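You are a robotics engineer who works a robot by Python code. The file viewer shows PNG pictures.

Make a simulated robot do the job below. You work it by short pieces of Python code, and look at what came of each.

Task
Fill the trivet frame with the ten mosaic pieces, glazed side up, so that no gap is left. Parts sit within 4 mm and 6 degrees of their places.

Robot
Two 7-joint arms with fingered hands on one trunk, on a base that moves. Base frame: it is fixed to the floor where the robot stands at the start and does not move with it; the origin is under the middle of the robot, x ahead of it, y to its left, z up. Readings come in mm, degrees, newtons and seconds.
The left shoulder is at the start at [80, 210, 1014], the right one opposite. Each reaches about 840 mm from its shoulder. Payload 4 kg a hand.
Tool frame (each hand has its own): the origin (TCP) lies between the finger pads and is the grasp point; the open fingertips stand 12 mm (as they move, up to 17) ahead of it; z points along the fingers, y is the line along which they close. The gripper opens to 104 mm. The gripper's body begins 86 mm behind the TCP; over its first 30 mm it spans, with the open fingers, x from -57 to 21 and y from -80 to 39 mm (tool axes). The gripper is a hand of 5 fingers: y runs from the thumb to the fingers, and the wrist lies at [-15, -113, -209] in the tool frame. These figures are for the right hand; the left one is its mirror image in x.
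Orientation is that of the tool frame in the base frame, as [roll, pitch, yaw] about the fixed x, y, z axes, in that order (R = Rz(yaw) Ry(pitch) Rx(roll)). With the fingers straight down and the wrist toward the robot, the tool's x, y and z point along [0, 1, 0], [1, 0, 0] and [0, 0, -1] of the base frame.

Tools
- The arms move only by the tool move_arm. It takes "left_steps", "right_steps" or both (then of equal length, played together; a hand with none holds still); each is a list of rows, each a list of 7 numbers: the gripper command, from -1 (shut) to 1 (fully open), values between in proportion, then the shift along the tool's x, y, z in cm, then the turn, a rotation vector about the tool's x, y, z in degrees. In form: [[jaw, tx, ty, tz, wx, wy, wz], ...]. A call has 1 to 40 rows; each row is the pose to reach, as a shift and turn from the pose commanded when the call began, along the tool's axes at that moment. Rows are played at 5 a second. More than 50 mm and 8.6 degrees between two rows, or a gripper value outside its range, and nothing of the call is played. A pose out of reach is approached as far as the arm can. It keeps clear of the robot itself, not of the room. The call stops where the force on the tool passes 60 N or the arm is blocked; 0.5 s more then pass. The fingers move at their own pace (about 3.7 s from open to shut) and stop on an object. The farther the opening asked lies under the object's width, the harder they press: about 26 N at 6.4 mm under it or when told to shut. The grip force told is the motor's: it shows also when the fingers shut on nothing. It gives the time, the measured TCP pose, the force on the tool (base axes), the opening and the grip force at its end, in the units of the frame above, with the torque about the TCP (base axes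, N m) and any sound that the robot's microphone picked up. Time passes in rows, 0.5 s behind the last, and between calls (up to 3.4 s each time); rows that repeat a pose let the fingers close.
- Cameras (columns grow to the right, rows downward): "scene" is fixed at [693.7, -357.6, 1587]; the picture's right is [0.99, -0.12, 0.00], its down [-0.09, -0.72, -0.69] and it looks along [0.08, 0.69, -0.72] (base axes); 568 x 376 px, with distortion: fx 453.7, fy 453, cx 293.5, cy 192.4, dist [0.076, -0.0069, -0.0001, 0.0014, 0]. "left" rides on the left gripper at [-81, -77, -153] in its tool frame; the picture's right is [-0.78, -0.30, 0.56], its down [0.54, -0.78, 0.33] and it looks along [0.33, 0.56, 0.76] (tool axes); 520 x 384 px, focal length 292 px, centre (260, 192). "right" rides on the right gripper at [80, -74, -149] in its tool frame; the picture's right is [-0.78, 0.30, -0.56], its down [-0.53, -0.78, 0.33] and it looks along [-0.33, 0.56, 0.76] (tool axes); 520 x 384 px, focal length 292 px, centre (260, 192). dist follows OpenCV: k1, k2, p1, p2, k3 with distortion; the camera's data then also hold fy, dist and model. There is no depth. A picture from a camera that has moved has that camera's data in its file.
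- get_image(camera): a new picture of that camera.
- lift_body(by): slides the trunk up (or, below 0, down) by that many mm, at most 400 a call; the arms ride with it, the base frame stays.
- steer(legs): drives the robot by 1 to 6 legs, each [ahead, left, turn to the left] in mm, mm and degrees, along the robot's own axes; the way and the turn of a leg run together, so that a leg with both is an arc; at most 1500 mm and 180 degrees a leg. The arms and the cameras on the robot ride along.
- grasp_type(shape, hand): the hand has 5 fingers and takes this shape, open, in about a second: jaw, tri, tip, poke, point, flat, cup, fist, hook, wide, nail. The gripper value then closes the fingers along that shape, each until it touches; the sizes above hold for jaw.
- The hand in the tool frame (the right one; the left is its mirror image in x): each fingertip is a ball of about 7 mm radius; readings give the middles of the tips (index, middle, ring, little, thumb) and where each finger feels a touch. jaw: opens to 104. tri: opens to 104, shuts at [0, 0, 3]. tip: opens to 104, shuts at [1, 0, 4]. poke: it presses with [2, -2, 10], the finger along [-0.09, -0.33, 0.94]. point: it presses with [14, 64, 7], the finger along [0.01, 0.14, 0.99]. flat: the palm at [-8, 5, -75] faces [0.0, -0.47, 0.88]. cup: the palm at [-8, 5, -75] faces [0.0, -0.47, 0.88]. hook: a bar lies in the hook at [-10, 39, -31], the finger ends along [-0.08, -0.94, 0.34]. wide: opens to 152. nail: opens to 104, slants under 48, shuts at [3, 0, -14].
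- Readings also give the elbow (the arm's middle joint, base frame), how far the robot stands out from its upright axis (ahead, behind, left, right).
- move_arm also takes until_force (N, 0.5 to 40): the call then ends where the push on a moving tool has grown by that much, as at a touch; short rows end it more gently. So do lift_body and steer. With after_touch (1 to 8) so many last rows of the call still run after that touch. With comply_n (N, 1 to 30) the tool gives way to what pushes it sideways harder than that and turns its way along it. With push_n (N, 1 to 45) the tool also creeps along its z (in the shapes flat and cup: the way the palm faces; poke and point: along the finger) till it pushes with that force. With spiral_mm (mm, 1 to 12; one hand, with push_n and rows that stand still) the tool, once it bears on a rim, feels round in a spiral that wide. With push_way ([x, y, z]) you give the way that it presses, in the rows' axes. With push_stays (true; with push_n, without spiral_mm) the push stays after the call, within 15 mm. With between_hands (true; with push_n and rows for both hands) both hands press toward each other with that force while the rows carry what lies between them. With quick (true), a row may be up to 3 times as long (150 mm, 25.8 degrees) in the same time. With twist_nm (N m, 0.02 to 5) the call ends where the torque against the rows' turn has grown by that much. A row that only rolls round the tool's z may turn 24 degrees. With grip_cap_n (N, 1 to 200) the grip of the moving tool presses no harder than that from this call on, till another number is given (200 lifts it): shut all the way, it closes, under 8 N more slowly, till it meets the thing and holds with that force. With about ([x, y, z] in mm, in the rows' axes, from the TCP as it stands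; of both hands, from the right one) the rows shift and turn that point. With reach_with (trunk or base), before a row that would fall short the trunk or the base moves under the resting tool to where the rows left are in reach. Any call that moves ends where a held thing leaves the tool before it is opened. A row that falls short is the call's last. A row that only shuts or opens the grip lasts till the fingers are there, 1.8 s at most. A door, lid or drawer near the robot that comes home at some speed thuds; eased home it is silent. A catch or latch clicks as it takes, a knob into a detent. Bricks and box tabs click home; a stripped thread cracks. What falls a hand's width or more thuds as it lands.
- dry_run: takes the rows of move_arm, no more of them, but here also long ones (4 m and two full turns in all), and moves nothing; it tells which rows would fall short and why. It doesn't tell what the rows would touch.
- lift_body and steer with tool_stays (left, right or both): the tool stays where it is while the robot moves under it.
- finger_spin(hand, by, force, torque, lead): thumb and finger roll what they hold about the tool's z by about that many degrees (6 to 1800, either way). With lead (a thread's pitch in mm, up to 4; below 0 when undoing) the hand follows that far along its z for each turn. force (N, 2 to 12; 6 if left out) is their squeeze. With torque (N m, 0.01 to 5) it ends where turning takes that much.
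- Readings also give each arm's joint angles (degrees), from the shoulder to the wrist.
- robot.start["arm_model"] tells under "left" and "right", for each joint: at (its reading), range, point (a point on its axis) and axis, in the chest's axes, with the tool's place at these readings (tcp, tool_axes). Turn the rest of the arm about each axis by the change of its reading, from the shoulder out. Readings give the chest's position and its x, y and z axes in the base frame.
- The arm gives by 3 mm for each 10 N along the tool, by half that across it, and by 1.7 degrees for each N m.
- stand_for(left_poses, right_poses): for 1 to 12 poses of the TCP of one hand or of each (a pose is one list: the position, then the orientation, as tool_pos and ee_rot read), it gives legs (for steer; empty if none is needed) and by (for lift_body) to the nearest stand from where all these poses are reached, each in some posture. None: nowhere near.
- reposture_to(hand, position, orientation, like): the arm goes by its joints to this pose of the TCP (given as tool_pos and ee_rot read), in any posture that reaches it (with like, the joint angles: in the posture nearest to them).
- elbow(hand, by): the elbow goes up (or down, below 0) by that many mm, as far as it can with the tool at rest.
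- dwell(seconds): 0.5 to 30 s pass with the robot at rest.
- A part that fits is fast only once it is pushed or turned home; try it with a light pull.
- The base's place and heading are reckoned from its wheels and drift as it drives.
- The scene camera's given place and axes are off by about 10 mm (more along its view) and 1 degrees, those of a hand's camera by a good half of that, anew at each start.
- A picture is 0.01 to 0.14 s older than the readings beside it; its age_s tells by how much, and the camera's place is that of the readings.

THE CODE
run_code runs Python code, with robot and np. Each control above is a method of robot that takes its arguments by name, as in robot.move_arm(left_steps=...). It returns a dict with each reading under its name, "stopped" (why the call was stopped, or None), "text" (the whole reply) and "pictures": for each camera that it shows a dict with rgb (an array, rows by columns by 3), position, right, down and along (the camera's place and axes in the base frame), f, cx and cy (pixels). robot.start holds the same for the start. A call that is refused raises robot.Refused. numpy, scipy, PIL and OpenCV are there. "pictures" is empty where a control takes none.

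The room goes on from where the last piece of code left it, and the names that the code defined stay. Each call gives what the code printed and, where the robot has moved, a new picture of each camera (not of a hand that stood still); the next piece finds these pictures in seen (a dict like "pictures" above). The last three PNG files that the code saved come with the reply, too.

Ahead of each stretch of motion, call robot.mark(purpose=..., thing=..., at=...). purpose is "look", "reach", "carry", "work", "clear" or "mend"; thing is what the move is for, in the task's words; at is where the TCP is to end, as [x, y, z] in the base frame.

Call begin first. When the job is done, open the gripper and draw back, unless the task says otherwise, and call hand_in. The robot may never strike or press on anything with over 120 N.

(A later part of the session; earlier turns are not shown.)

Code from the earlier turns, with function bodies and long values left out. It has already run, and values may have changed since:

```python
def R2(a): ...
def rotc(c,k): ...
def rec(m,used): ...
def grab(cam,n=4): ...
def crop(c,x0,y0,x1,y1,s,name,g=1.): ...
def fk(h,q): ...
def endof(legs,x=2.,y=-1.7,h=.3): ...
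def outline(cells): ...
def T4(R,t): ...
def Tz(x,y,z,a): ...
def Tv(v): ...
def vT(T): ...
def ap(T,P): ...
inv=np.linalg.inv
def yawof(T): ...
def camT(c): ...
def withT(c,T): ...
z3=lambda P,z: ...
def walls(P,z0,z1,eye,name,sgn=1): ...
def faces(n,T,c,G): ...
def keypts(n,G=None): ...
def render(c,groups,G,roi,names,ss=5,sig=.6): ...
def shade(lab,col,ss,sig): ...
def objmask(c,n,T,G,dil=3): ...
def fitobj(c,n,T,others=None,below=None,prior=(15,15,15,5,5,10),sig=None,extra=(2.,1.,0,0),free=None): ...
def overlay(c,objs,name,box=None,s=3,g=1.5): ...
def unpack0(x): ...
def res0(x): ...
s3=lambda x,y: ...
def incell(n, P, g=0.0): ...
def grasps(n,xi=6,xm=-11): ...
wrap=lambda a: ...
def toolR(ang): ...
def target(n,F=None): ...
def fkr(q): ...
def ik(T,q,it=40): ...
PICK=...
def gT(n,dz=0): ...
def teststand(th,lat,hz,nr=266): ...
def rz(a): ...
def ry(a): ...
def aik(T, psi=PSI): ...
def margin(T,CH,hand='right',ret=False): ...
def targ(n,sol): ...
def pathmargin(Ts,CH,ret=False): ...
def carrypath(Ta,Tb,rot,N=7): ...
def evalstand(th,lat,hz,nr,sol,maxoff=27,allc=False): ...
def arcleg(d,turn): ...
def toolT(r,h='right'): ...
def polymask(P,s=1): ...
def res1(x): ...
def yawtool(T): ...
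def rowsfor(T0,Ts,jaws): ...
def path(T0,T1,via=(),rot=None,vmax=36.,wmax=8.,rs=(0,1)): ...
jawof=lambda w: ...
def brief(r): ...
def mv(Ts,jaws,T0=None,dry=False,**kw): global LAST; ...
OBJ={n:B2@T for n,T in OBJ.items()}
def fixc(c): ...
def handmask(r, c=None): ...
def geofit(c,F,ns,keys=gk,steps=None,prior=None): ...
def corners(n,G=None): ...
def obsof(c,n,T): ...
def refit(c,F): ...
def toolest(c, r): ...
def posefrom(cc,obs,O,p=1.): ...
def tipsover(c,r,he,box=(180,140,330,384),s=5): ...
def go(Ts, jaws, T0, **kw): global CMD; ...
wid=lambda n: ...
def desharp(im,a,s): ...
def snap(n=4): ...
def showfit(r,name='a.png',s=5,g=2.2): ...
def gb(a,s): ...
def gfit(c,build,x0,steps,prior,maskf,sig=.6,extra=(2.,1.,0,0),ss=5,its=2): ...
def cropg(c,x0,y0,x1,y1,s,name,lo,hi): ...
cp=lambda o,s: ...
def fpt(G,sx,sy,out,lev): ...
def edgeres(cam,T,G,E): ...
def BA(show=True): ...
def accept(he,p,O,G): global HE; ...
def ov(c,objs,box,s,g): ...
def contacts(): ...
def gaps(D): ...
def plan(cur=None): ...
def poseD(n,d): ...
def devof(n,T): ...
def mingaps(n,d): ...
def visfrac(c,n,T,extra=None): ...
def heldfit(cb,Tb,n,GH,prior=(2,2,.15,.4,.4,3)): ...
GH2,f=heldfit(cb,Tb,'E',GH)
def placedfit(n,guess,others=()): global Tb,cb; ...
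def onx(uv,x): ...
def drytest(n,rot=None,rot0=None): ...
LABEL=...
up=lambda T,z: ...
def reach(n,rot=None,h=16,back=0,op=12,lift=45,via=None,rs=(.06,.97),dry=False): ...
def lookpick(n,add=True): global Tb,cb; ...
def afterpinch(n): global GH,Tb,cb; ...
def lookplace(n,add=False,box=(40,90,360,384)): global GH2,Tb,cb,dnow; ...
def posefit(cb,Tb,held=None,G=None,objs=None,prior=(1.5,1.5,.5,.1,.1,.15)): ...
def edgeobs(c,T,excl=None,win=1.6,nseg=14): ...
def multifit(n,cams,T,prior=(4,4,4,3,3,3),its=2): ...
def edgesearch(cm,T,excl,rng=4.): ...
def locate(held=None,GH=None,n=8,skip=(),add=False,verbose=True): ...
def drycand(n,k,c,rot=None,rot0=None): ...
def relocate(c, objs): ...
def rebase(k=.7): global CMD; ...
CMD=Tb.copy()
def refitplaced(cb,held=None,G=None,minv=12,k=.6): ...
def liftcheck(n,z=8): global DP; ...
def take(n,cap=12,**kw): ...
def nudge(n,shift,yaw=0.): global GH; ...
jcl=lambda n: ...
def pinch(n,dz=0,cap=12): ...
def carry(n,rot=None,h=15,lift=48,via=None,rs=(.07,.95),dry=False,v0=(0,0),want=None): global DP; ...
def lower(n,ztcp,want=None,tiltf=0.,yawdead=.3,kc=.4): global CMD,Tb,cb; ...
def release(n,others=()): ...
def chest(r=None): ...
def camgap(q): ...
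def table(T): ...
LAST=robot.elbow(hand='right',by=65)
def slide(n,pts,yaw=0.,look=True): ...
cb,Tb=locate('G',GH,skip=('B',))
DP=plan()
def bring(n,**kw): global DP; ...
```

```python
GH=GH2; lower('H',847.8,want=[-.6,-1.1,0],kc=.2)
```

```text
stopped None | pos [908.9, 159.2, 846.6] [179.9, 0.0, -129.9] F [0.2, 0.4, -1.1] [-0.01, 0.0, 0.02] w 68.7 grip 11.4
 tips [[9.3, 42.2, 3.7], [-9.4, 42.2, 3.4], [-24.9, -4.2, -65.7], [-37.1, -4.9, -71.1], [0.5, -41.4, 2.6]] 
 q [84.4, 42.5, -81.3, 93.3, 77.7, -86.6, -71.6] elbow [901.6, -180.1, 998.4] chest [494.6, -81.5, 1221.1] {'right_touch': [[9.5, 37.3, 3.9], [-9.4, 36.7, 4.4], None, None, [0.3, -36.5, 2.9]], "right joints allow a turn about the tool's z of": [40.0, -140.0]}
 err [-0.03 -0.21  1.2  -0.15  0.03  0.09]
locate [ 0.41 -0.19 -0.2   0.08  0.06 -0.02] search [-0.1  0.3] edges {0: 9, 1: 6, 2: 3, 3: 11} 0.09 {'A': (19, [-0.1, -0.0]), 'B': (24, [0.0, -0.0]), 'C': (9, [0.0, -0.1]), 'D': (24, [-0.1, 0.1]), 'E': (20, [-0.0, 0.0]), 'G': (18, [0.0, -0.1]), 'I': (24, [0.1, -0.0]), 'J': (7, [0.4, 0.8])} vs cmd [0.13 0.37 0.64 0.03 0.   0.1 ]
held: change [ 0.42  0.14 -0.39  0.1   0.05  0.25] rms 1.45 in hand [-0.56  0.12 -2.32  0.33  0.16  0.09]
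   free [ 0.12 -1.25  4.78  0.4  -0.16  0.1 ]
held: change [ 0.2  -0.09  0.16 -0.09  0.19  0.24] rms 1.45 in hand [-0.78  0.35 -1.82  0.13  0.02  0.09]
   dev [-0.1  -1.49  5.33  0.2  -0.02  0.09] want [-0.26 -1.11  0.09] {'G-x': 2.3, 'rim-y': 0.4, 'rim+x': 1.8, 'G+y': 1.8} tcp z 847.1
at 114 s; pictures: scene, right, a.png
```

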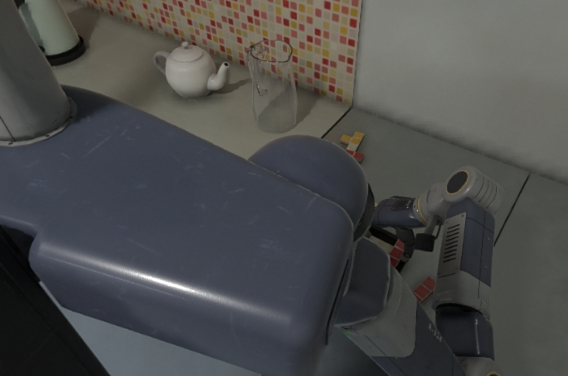

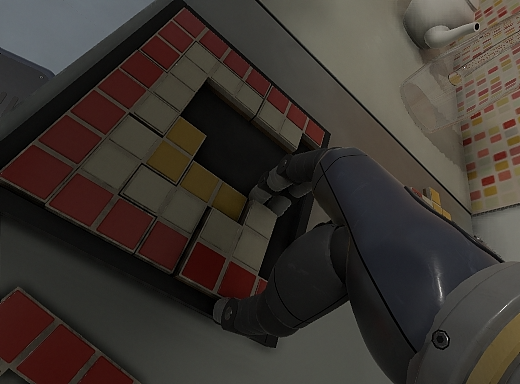

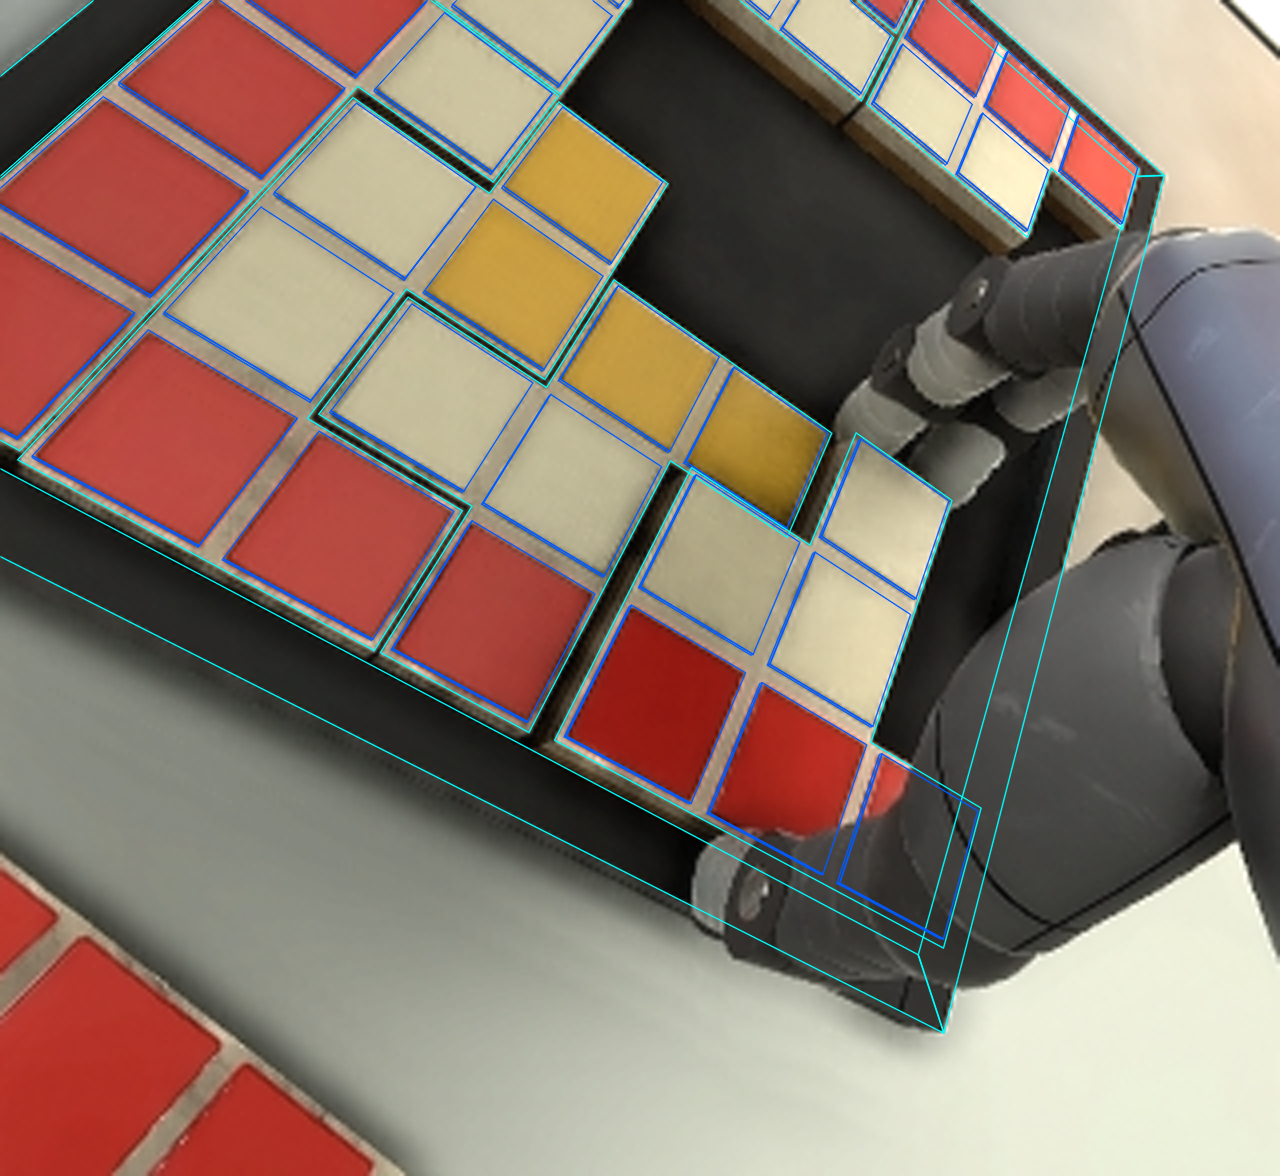

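```python
release('H',('G',))
PICK['C']=(0,(1.5,0),4)
drycand('C',0,(1.5,0)); table(target('C')@gT('C',18))
```

```text
stopped None | pos [908.9, 159.2, 846.9] [179.9, 0.0, -129.9] F [-0.1, 0.1, 0.3] [-0.01, -0.02, 0.02] w 81.8 grip 0.1
 tips [[9.2, 48.1, 4.6], [-8.6, 47.5, 4.2], [-24.9, -6.9, -56.6], [-36.4, -6.8, -63.9], [-0.4, -49.6, 2.9]] 
 q [84.4, 42.5, -81.3, 93.3, 77.7, -86.6, -71.6] elbow [902.2, -182.6, 1000.5] chest [494.5, -81.5, 1221.1] {'left_mean force': [-0.14, 0.09, 0.03], 'right_mean force': [0.12, -0.07, -0.22], "right joints allow a turn about the tool's z of": [40.0, -140.0]}
 err [ 0.31  0.08  0.18 -0.09 -0.01  0.  ]
locate [ 0.41 -0.1  -0.09  0.07  0.03 -0.02] search [0.1 0.1] edges {0: 9, 1: 6, 2: 2, 3: 11} 0.11 {'A': (19, [-0.1, -0.0]), 'B': (24, [0.1, -0.0]), 'C': (8, [-0.1, -0.1]), 'D': (24, [-0.1, 0.0]), 'E': (20, [-0.0, 0.1]), 'G': (16, [-0.1, -0.2]), 'I': (24, [0.1, 0.0]), 'J': (7, [0.5, 1.1])} vs cmd [ 0.15  0.46  0.46  0.03 -0.03  0.08]
H free fit [-0.48 -0.68 -0.09 -0.13  0.15 -0.09] 1.52 | flat fit [-0.51 -0.71 -0.06] 1.5 {'G-x': 2.0, 'rim-y': 1.2, 'rim+x': 2.3, 'G+y': 1.0}
G free fit [-1.21 -0.79 -0.27  0.18  0.18  0.03] 1.54 | flat fit [-1.27 -0.92 -0.02] 1.55 {'B-x': 0.9, 'B-y': 1.3, 'H+x': 2.0, 'rim-y': 1.0, 'B+y': 1.2, 'H-y': 1.0}
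C 0 (1.5, 0) phi 10 -180 rows 8 19 : every row is in reach
-20 [ -21.   39.   31.   70.  -13. -140. -170.] [720.  76. 976.] camgap 102
-10 [ -12.   36.   16.   70.    2. -141. -161.] [748.  62. 968.] camgap 95
0 [  -2.   36.   -0.   70.   17. -140. -152.] [778.  49. 966.] camgap 88
10 [   7.   36.  -16.   70.   31. -138. -144.] [809.  37. 968.] camgap 81
20 [  16.   39.  -31.   70.   44. -134. -138.] [840.  28. 976.] camgap 74
30 [  23.   42.  -45.   70.   56. -130. -133.] [869.  21. 989.] camgap 69
40 [  28.   47.  -57.   70.   66. -125. -129.] [ 896.   17. 1007.] camgap 67
50 [  32.   52.  -67.   70.   75. -119. -127.] [ 921.   15. 1029.] camgap 67
60 [  34.   57.  -76.   70.   84. -114. -126.] [ 942.   17. 1055.] camgap 70
70 [  35.   63.  -85.   70.   92. -108. -126.] [ 958.   21. 1083.] camgap 75
80 [  35.   69.  -93.   70.  100. -102. -126.] [ 970.   27. 1113.] camgap 81
90 [  34.   75. -101.   70.  108.  -97. -128.] [ 977.   36. 1144.] camgap 88
100 [  33.   80. -109.   70.  116.  -92. -130.] [ 978.   47. 1175.] camgap 95
110 [  30.   85. -117.   70.  125.  -87. -133.] [ 974.   60. 1205.] camgap 102
120 [  27.   90. -125.   70.  133.  -82. -136.] [ 965.   74. 1233.] camgap 107
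at 115 s; pictures: scene, right, a.png
```

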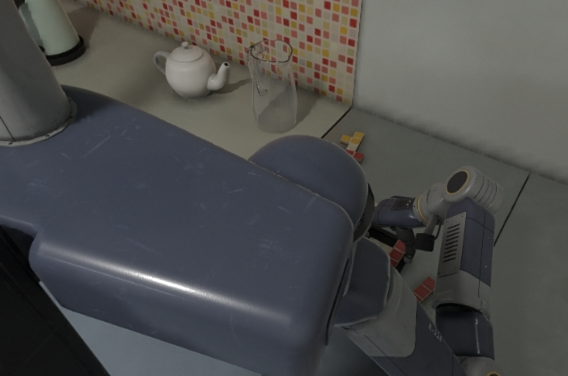

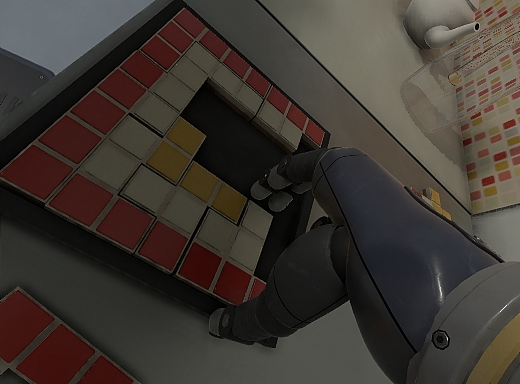

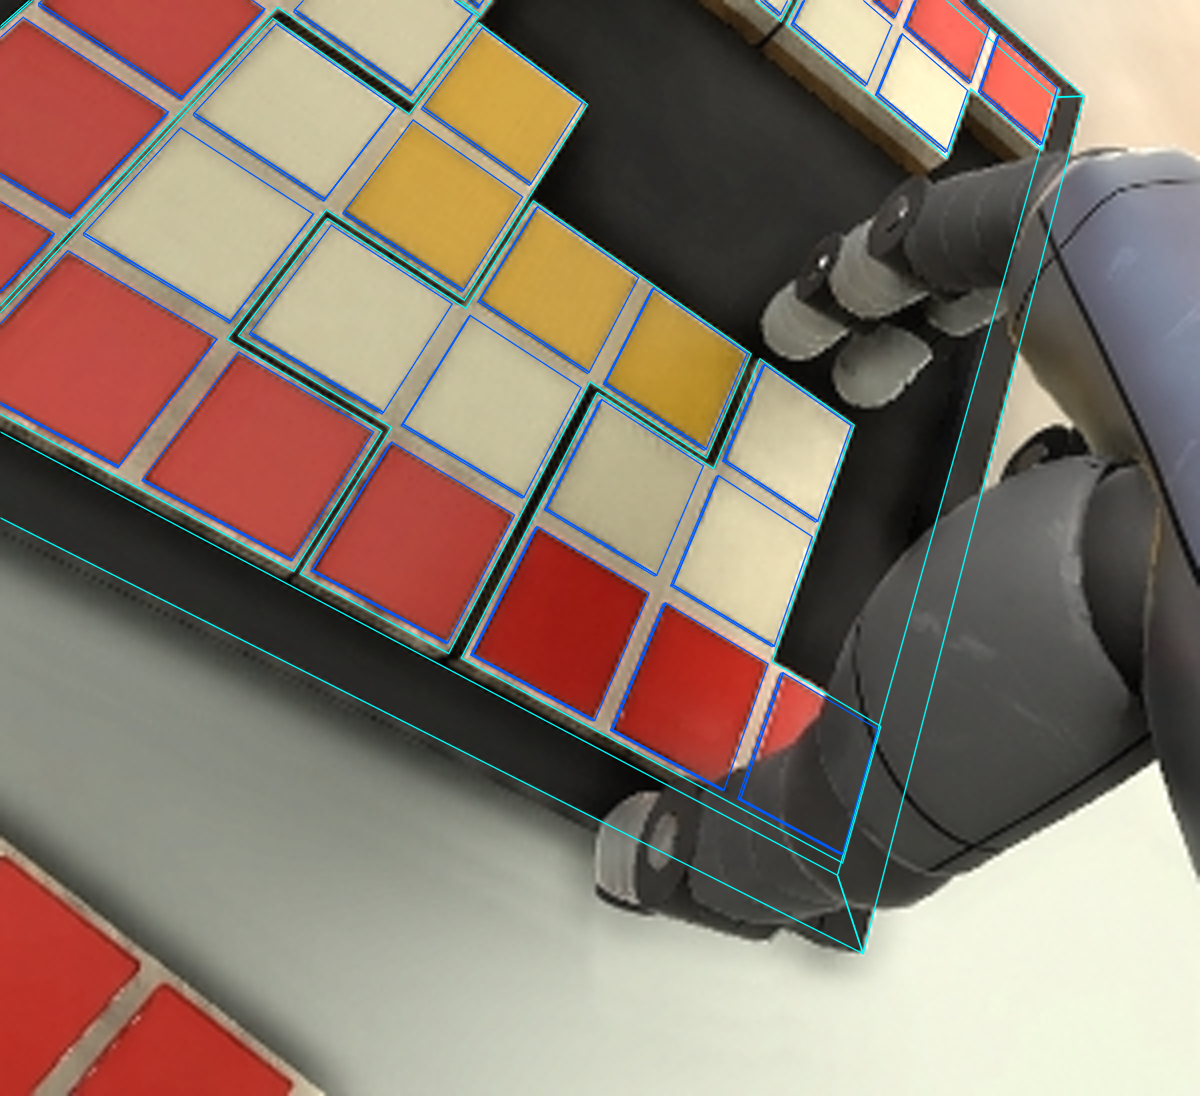

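```python
rebase(.3); reach('C',h=12,op=10); lookpick('C')
```

```text
stopped None | pos [908.3, 494.9, 845.8] [-180.0, 0.0, 150.3] F [-0.2, 0.3, 0.2] [0.0, 0.0, 0.01] w 99.4 grip 0.0
 tips [[8.6, 57.7, 3.1], [-7.6, 58.3, 4.0], [-24.1, -6.8, -54.4], [-35.7, -8.4, -61.8], [0.1, -60.2, 1.3]] 
 q [14.6, 57.9, -60.8, 48.5, 25.5, -56.7, 38.8] elbow [888.6, 88.6, 1057.1] chest [496.3, -79.6, 1224.3] {"right joints allow a turn about the tool's z of": [50.0, -60.0]}
 err [ 1.68  0.72 -0.29 -0.02  0.05  0.07]
locate [-0.39 -1.21 -0.4   0.   -0.01 -0.02] search [-0.1 -0.1] edges {0: 0, 1: 0, 2: 0, 3: 0}  {'C': (20, [0.0, 0.0])} vs cmd [ 1.38 -0.51 -0.21  0.    0.06  0.03]
C seen off by [ 0.   -0.03 -0.06] 2.55
to go [-1.41  0.52 12.2  -0.   -0.06  0.03]
at 118 s; pictures: scene, right, a.png
```

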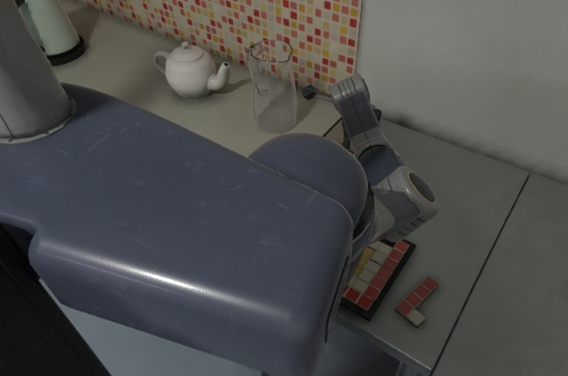

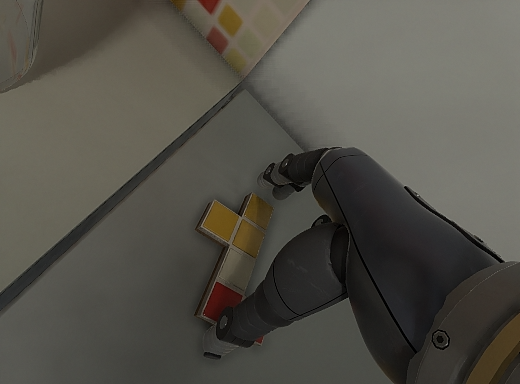

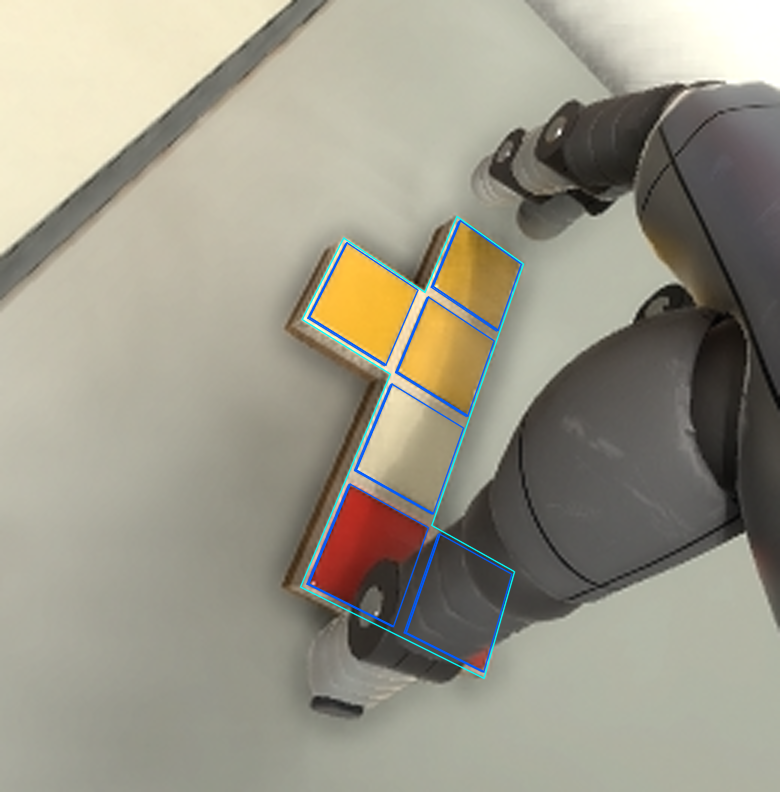

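```python
n='C'; Tp=OBJ[n]@gT(n,2.1); T0=Tb.copy(); T0[:3,3]=Tb[:3,3]*.7+CMD[:3,3]*.3
e=vT(inv(T0)@Tp); e[3:]=0; Tp=T0@Tv(e); print(e)
Ts=[T0@Tv(np.r_[e[:2],z,0,0,0]) for z in np.r_[1.5,3.5,np.linspace(5.5,e[2],5)]]
r=go(Ts,1.,T0,until_force=2.5)
if not r['stopped']:
    go([Tp],jcl(n),Tp,grip_cap_n=12); afterpinch(n)
```

```text
[-1.    0.37 13.04  0.    0.    0.  ]
stopped None | pos [910.4, 492.7, 832.2] [179.9, 0.0, 150.3] F [-0.8, 0.1, 0.9] [0.03, 0.0, 0.0] w 99.4 grip 0.1
 tips [[8.6, 57.7, 3.1], [-7.6, 58.3, 4.0], [-24.1, -6.8, -54.4], [-35.7, -8.4, -61.8], [0.1, -60.2, 1.3]] 
 q [14.2, 57.0, -60.8, 46.8, 25.0, -54.7, 38.6] elbow [887.8, 82.9, 1052.8] chest [496.2, -79.6, 1224.3] {"right joints allow a turn about the tool's z of": [50.0, -60.0]}
 err [-1.2  -0.16  0.41 -0.12 -0.    0.04]
stopped None | pos [910.1, 492.8, 832.3] [-180.0, 0.0, 150.3] F [-1.1, -0.1, 0.5] [-0.04, 0.05, -0.04] w 93.6 grip 12.0
 tips [[9.2, 53.5, 3.6], [-8.5, 53.7, 3.9], [-24.8, -8.0, -60.8], [-36.1, -6.7, -66.6], [0.2, -55.6, 3.2]] 
 q [14.2, 57.1, -60.7, 46.7, 25.1, -54.7, 38.6] elbow [886.1, 86.7, 1052.1] chest [496.1, -79.5, 1224.3] {'left_mean force': [0.25, -0.14, -0.11], 'right_mean force': [-0.1, 0.13, 0.09], 'right_touch': [[9.6, 49.5, 2.8], [-9.3, 49.5, 4.4], None, None, [0.2, -50.6, 2.3]], "right joints allow a turn about the tool's z of": [50.0, -60.0]}
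 err [-0.89 -0.22  0.31 -0.02 -0.    0.04]
locate [ 0. -0.  0. -0. -0. -0.] search [0. 0.] edges {0: 0, 1: 0, 2: 0, 3: 0}  {} vs cmd [ 0.27 -0.   -0.17 -0.01  0.02  0.05]
C shifted by [-0.77  0.28  0.41] 2.33
free [-0.08  0.08  0.24 -0.19 -0.23  0.06] in hand [-1.03  1.12 -2.13 -0.01  0.02  0.4 ]
at 122 s; pictures: scene, right, a.png
```

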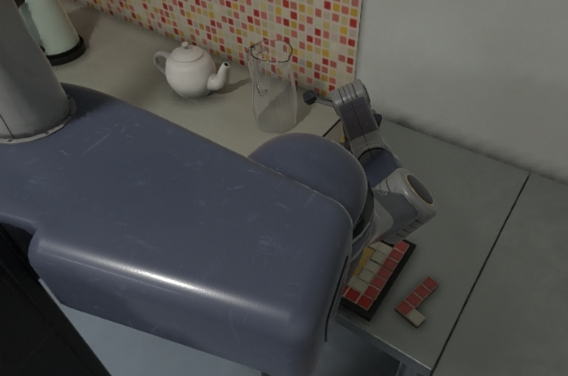

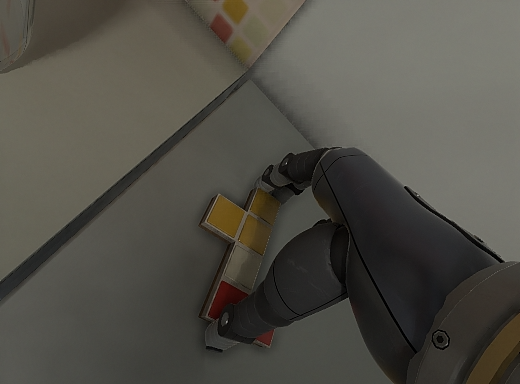

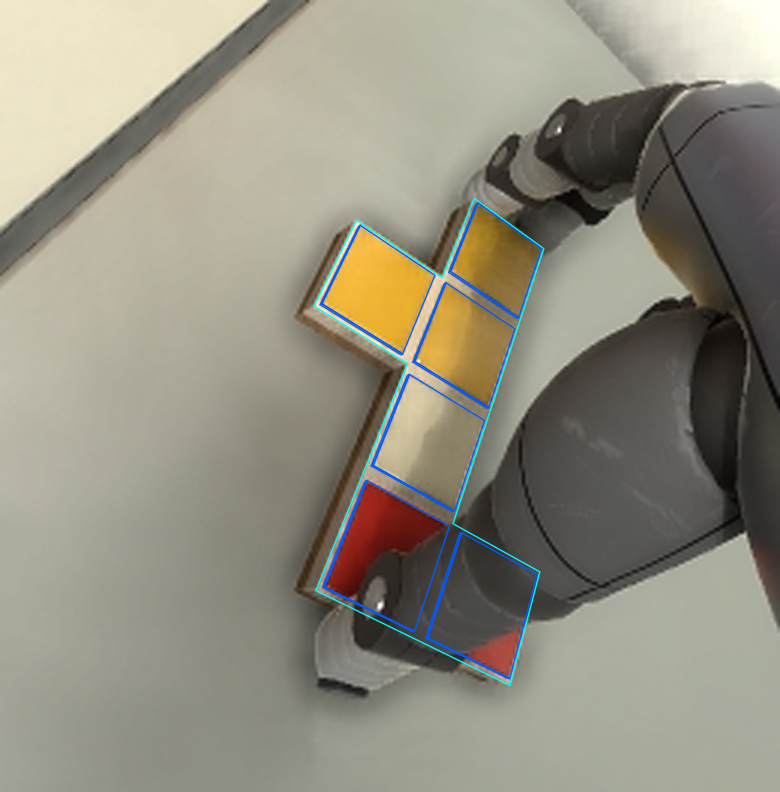

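```python
rot=(yawtool(target('C')@inv(GH))-yawtool(CMD))%360; print(rot)
bring('C',h=15,want=[.3,-.8,0],rot=rot,rs=(.05,.97))
```

```text
169.33141369020706
26 every row is in reach
right fingertips at the last pose, as now bent (base frame): [[794.0, 167.0, 854.0], [780.0, 178.0, 853.0], [809.0, 235.0, 918.0], [799.0, 242.0, 924.0], [858.0, 257.0, 854.0]]
stopped None | pos [822.7, 213.7, 857.8] [-179.7, 0.1, -40.5] F [-0.6, -0.3, 0.1] [-0.01, 0.02, 0.0] w 92.6 grip 12.7
 tips [[9.0, 53.3, 3.7], [-8.5, 53.7, 3.9], [-25.2, -4.6, -66.2], [-36.4, -6.3, -70.8], [0.3, -55.9, 2.4]] 
 q [36.3, 67.7, -92.8, 71.9, 99.1, -102.4, -125.2] elbow [970.7, 21.0, 1110.4] chest [494.5, -80.7, 1223.2] {'right_touch': [[8.7, 48.6, 2.6], [-8.5, 48.6, 4.4], None, None, [-0.1, -51.5, 2.3]], "right joints allow a turn about the tool's z of": [260.0, -70.0]}
 err [ 0.91 -0.29 -0.87  0.31 -0.18  0.2 ]
camgap 79.7954478982396
locate [-0.16  0.66 -0.47  0.07  0.02  0.1 ] search [-0.1  0.1] edges {0: 11, 1: 7, 2: 3, 3: 8} 0.31 {'A': (20, [0.1, 0.1]), 'B': (24, [-0.1, 0.1]), 'D': (7, [-0.1, -0.1]), 'G': (20, [-0.1, -0.1]), 'H': (23, [0.1, -0.2]), 'I': (13, [0.1, 0.2]), 'J': (10, [-0.6, 0.4])} vs cmd [ 0.82  0.29 -1.04  0.35 -0.14  0.29]
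held: change [-0.07 -0.01  0.3   0.17  0.01  0.12] rms 1.55 in hand [-1.03  1.19 -1.83 -0.02 -0.15  0.52]
   free [ 0.08 -1.64 16.37 -0.03 -0.36 -0.17]
held: change [ 0.07 -0.11  0.05  0.12 -0.27  0.23] rms 1.56 in hand [-0.94  1.06 -2.05  0.26 -0.1   0.63]
   dev [-0.06 -1.54 16.12  0.02 -0.08 -0.06] want [ 0.49 -0.29  0.21] {'rim+x': 1.8, 'E+y': 2.8, 'I+y': 2.3, 'E-x': 1.5} tcp z 858.0
   I was [-0.36 -0.53  0.19] seen [-0.44 -0.62  0.35]
   A was [-0.29  0.12  0.03] seen [-0.33  0.11  0.1 ]
   B was [-0.95 -0.99 -0.04] seen [-1.12 -1.06  0.  ]
   G was [-1.27 -0.92 -0.02] seen [-1.34 -1.01  0.06]
   H was [-0.51 -0.71 -0.06] seen [-0.43 -0.78  0.01]
[ 0.48 -0.29  0.21]
at 127 s; pictures: scene, right, a.png
```

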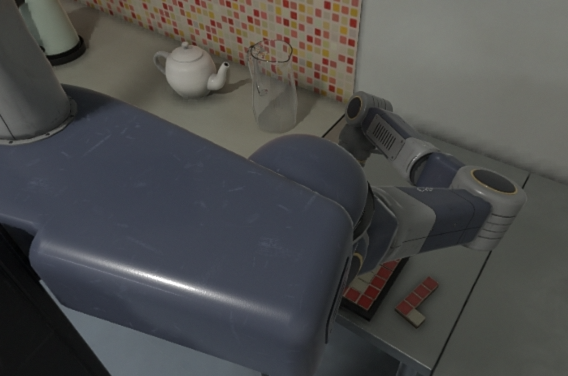

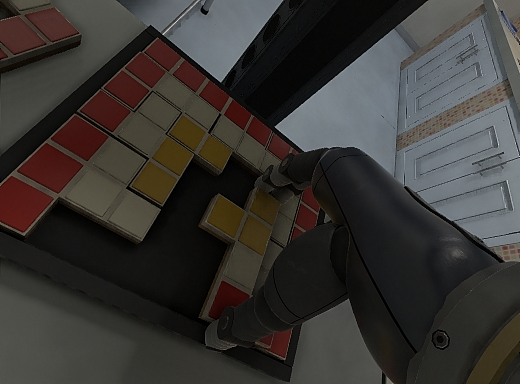

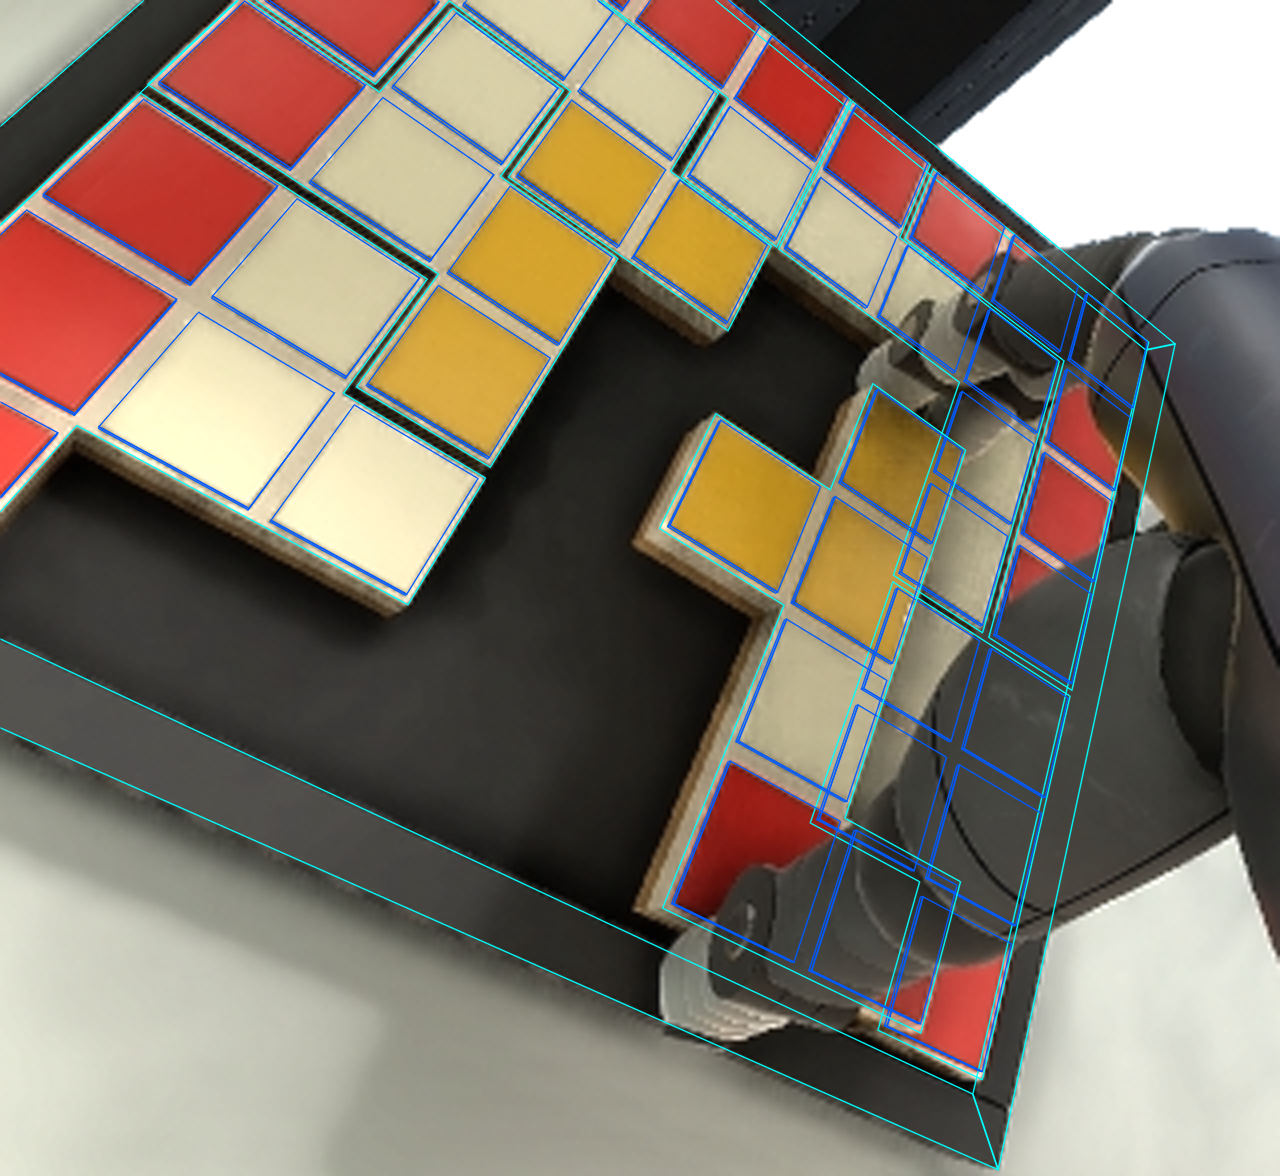

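```python
GH=GH2; lower('C',850.1,want=[.7,-.3,.1],kc=.2)
```

```text
stopped None | pos [820.5, 214.4, 849.8] [-179.8, -0.1, -40.0] F [0.4, -0.5, 0.3] [-0.02, 0.03, 0.02] w 92.6 grip 12.5
 tips [[9.0, 53.3, 3.7], [-8.4, 54.7, 4.0], [-25.2, -4.6, -66.2], [-36.4, -6.3, -70.8], [0.3, -55.9, 2.4]] 
 q [35.5, 66.9, -93.1, 70.7, 98.4, -102.0, -126.2] elbow [967.5, 24.7, 1104.9] chest [494.5, -80.7, 1223.2] {'right_touch': [[8.8, 49.7, 2.8], [-8.5, 50.3, 5.1], None, None, [0.2, -51.1, 1.9]], "right joints allow a turn about the tool's z of": [260.0, -70.0]}
 err [-0.8   1.06  0.29 -0.13  0.16 -0.59]
locate [ 0.29  1.24 -0.52  0.05 -0.04  0.02] search [-0.3  0.1] edges {0: 11, 1: 6, 2: 3, 3: 8} 0.18 {'A': (20, [0.0, 0.2]), 'B': (24, [0.0, 0.0]), 'D': (7, [0.0, 0.1]), 'G': (20, [0.0, 0.1]), 'H': (23, [-0.1, -0.1]), 'I': (12, [-0.6, -0.3]), 'J': (7, [-1.1, 0.2])} vs cmd [-0.21  1.27 -0.38  0.26 -0.07 -0.27]
held: change [ 0.06 -0.07 -0.18  0.24 -0.3   0.18] rms 1.51 in hand [-0.88  1.01 -2.21  0.56 -0.34  0.81]
   free [-0.44  0.67  7.6  -0.29  0.31  0.69]
held: change [ 0.03 -0.01 -0.07  0.24 -0.24  0.17] rms 1.53 in hand [-0.93  1.04 -2.11  0.49 -0.34  0.8 ]
   dev [-0.41  0.61  7.71 -0.3   0.25  0.68] want [ 0.48 -0.29  0.21] {'rim+x': 2.0, 'E+y': 0.2, 'I+y': 0.7, 'E-x': 0.7} tcp z 849.6
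at 129 s; pictures: scene, right, a.png
```

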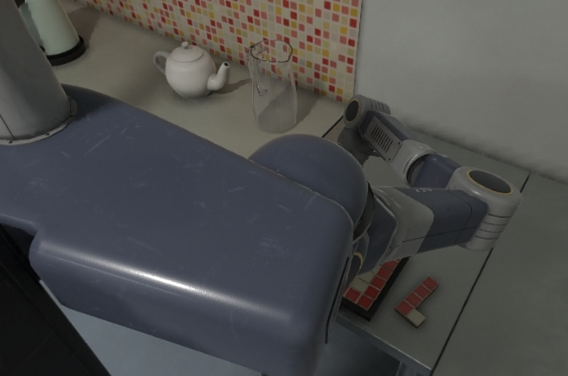

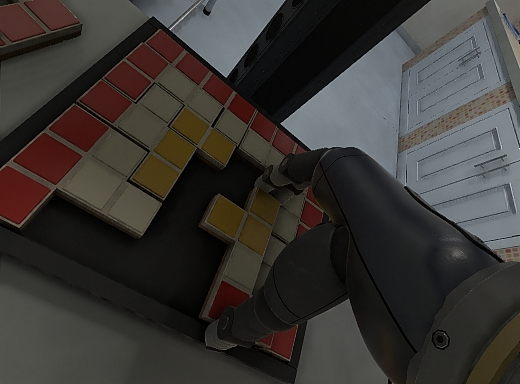

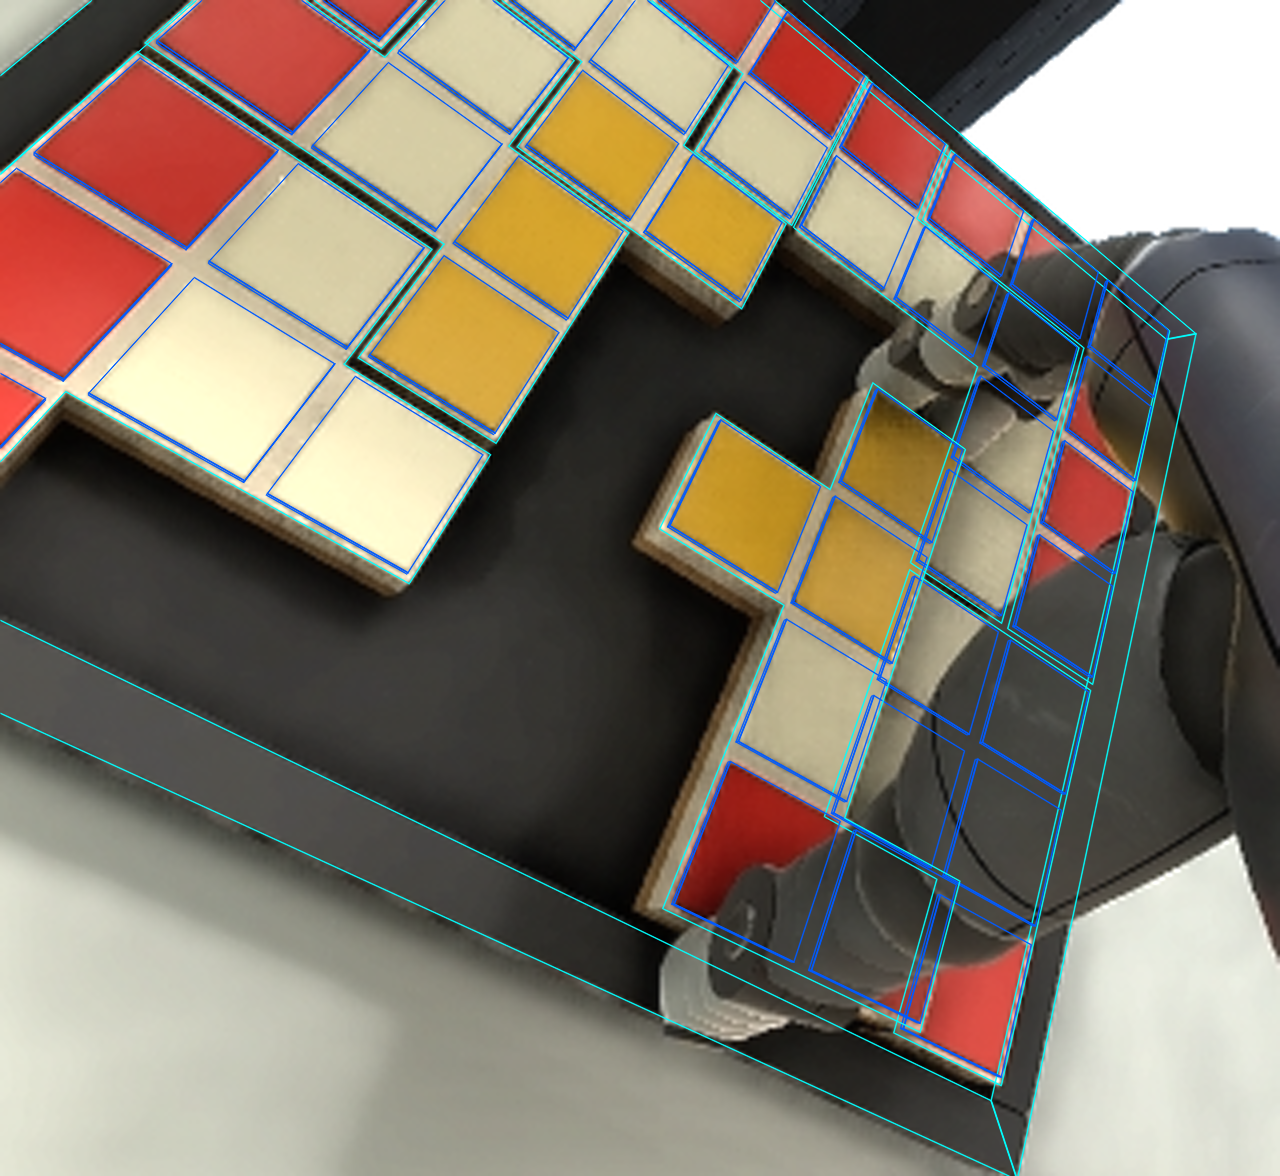

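```python
import inspect
lookplace('C')
print(LAST['text'])
```

```text
locate [ 0.29  1.25 -0.52  0.06 -0.04  0.01] search [-0.1  0.1] edges {0: 11, 1: 6, 2: 3, 3: 8} 0.18 {'A': (20, [0.0, 0.3]), 'B': (24, [-0.0, -0.0]), 'D': (7, [0.1, 0.1]), 'G': (20, [-0.0, 0.1]), 'H': (23, [-0.0, -0.1]), 'I': (12, [-0.5, -0.3]), 'J': (7, [-1.1, 0.2])} vs cmd [-0.2   1.28 -0.38  0.27 -0.07 -0.28]
held: change [ 0.05 -0.05 -0.15  0.26 -0.24  0.16] rms 1.53 in hand [-0.89  1.01 -2.18  0.5  -0.36  0.79]
   free [-0.45  0.65  7.64 -0.32  0.24  0.68]
held: change [ 0.08 -0.07 -0.18  0.1  -0.25  0.15] rms 1.53 in hand [-0.88  0.99 -2.21  0.5  -0.2   0.78]
   dev [-0.47  0.66  7.61 -0.16  0.24  0.66] want [ 0.48 -0.29  0.21] {'rim+x': 2.1, 'E+y': 0.2, 'I+y': 0.6, 'E-x': 0.7} tcp z 849.6
clock: 129.5
left_tool_pos: [270.3, 477.6, 1262.5]
left_ee_rot: [-179.8, 0.1, 155.7]
left_wrist_force: [-0.5, 0.6, 0.6]
left_ft_torque: [0.02, -0.03, 0.01]
left_width: 103.9
left_grip_force: 0.0
left_shape: jaw
left_fingertips: [[-5.5, 58.2, 3.2], [10.5, 59.3, 4.1], [28.4, 59.7, -0.1], [42.9, 56.4, -19.1], [-0.2, -58.5, 1.9]]
left_joint angles: [70.8, 90.2, -27.8, 85.8, 75.5, -115.3, 5.6]
left_elbow: [111.3, 275.2, 1205.6]
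right_tool_pos: [820.5, 214.4, 849.8]
right_ee_rot: [-179.8, -0.1, -40.0]
right_wrist_force: [0.4, -0.5, 0.3]
right_ft_torque: [-0.02, 0.03, 0.02]
right_width: 92.6
right_grip_force: 12.5
right_shape: tri
right_fingertips: [[9.0, 53.3, 3.7], [-8.4, 54.7, 4.0], [-25.2, -4.6, -66.2], [-36.4, -6.3, -70.8], [0.3, -55.9, 2.4]]
right_touch: [[8.8, 49.7, 2.8], [-8.5, 50.3, 5.1], -, -, [0.2, -51.1, 1.9]]
right_joint angles: [35.5, 66.9, -93.1, 70.7, 98.4, -102.0, -126.2]
right_elbow: [967.5, 24.7, 1104.9]
right joints allow a turn about the tool's z of: [260.0, -70.0]
trunk travel left (down, up): [-598.0, 242.0]
robot x, y, heading: [497.9, -82.2, 66.0]
stands out: [579.0, 270.0, 557.0, 457.0]
chest position: [494.5, -80.7, 1223.2]
chest axes: [[0.4123, 0.9111, -0.0025], [-0.9111, 0.4123, -0.0007], [0.0004, 0.0025, 1.0]]
at 129 s; pictures: a.png
```

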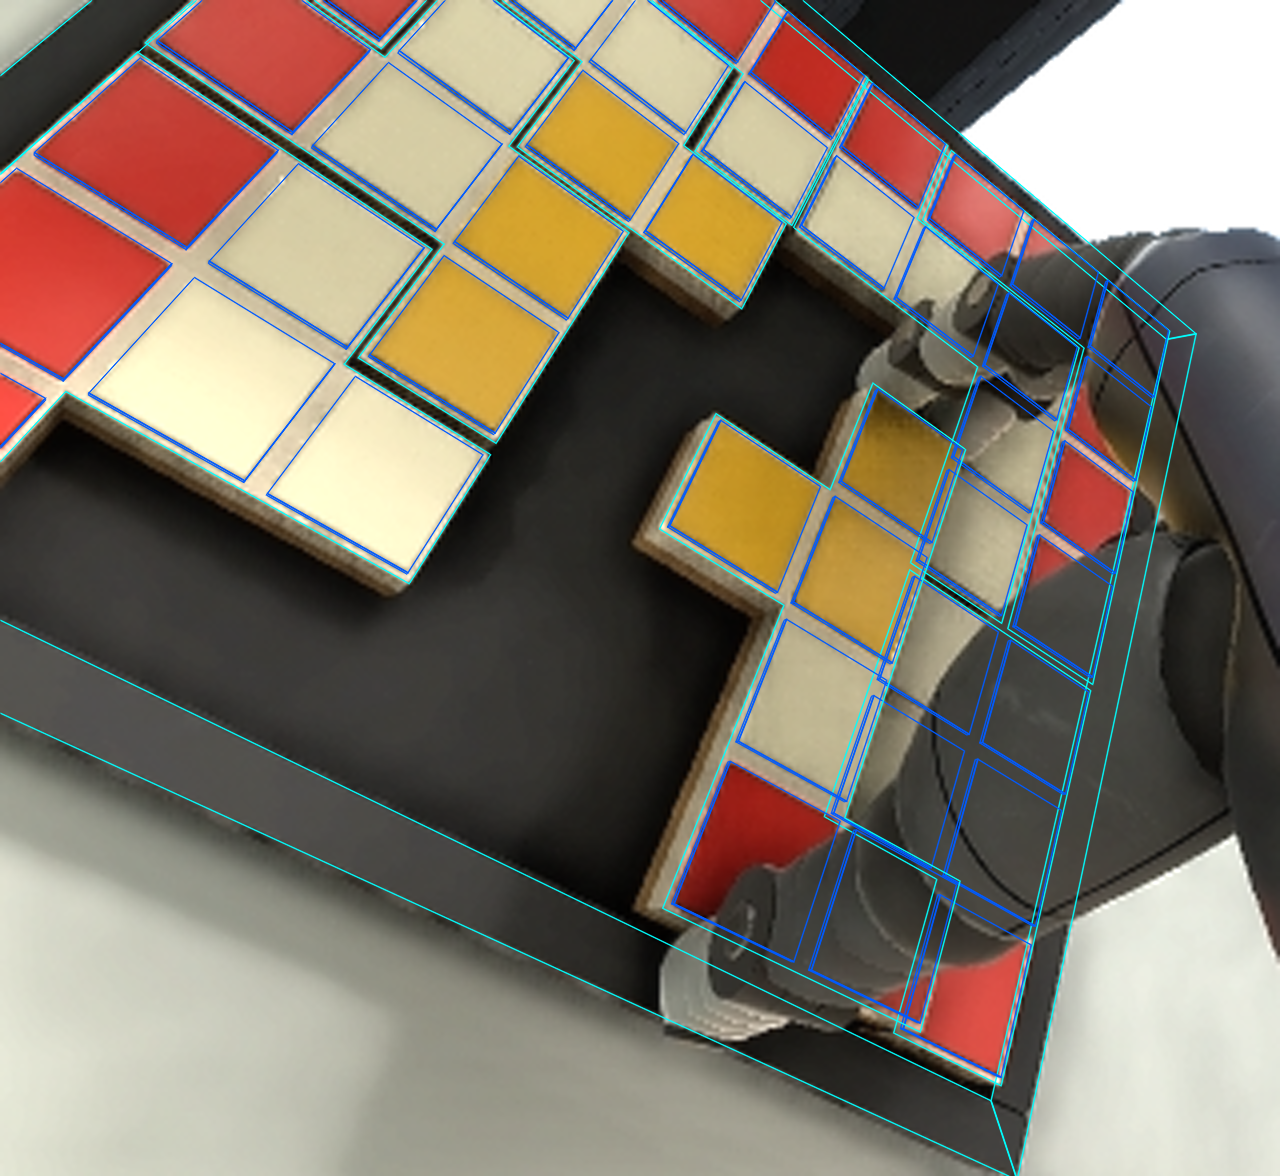

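```python
r=slide('C',[(1.2,-0.3,-0.2)],yaw=-0.3); print(r['stopped'], r['right_wrist_force'])
```

```text
stopped None | pos [821.9, 217.2, 849.4] [179.9, 0.0, -40.3] F [-0.7, -0.2, 0.1] [-0.04, 0.04, 0.05] w 92.6 grip 11.7
 tips [[9.0, 53.3, 3.7], [-8.4, 54.7, 4.0], [-25.2, -4.6, -66.2], [-36.4, -6.3, -70.8], [0.3, -55.9, 2.4]] 
 q [35.4, 66.8, -93.0, 70.2, 98.4, -102.0, -126.2] elbow [967.5, 24.7, 1104.9] chest [494.5, -80.8, 1223.2] {'right_touch': [[9.0, 49.0, 2.7], [-8.2, 50.0, 5.1], None, None, [-0.1, -51.2, 1.7]], "right joints allow a turn about the tool's z of": [260.0, -70.0]}
 err [-0.97 -1.88  0.05 -0.36 -0.01 -0.02]
locate [ 0.33  1.69  0.08  0.1  -0.    0.05] search [-0.3  0.1] edges {0: 11, 1: 7, 2: 3, 3: 9} 0.13 {'A': (20, [0.1, 0.3]), 'B': (24, [0.0, 0.1]), 'D': (6, [0.7, 0.5]), 'G': (20, [0.0, 0.1]), 'H': (23, [-0.1, -0.1]), 'I': (12, [-1.0, -1.1]), 'J': (6, [-1.3, 0.1])} vs cmd [-0.38  1.22 -0.02  0.08 -0.1  -0.16]
held: change [-0.06  0.03 -0.15  0.24 -0.16  0.08] rms 1.52 in hand [-0.96  1.12 -2.19  0.42 -0.33  0.71]
   free [ 0.92  0.44  7.05 -0.25  0.35  0.17]
held: change [-0.15  0.13  0.06  0.17 -0.07  0.04] rms 1.54 in hand [-1.06  1.21 -1.99  0.33 -0.27  0.67]
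   dev [ 1.01  0.34  7.27 -0.19  0.26  0.13] want [ 0.48 -0.29  0.21] {'rim+x': 0.8, 'E+y': 0.9, 'I+y': 0.6, 'E-x': 2.5} tcp z 849.1
None [-0.7, -0.2, 0.1]
at 130 s; pictures: scene, a.png
```

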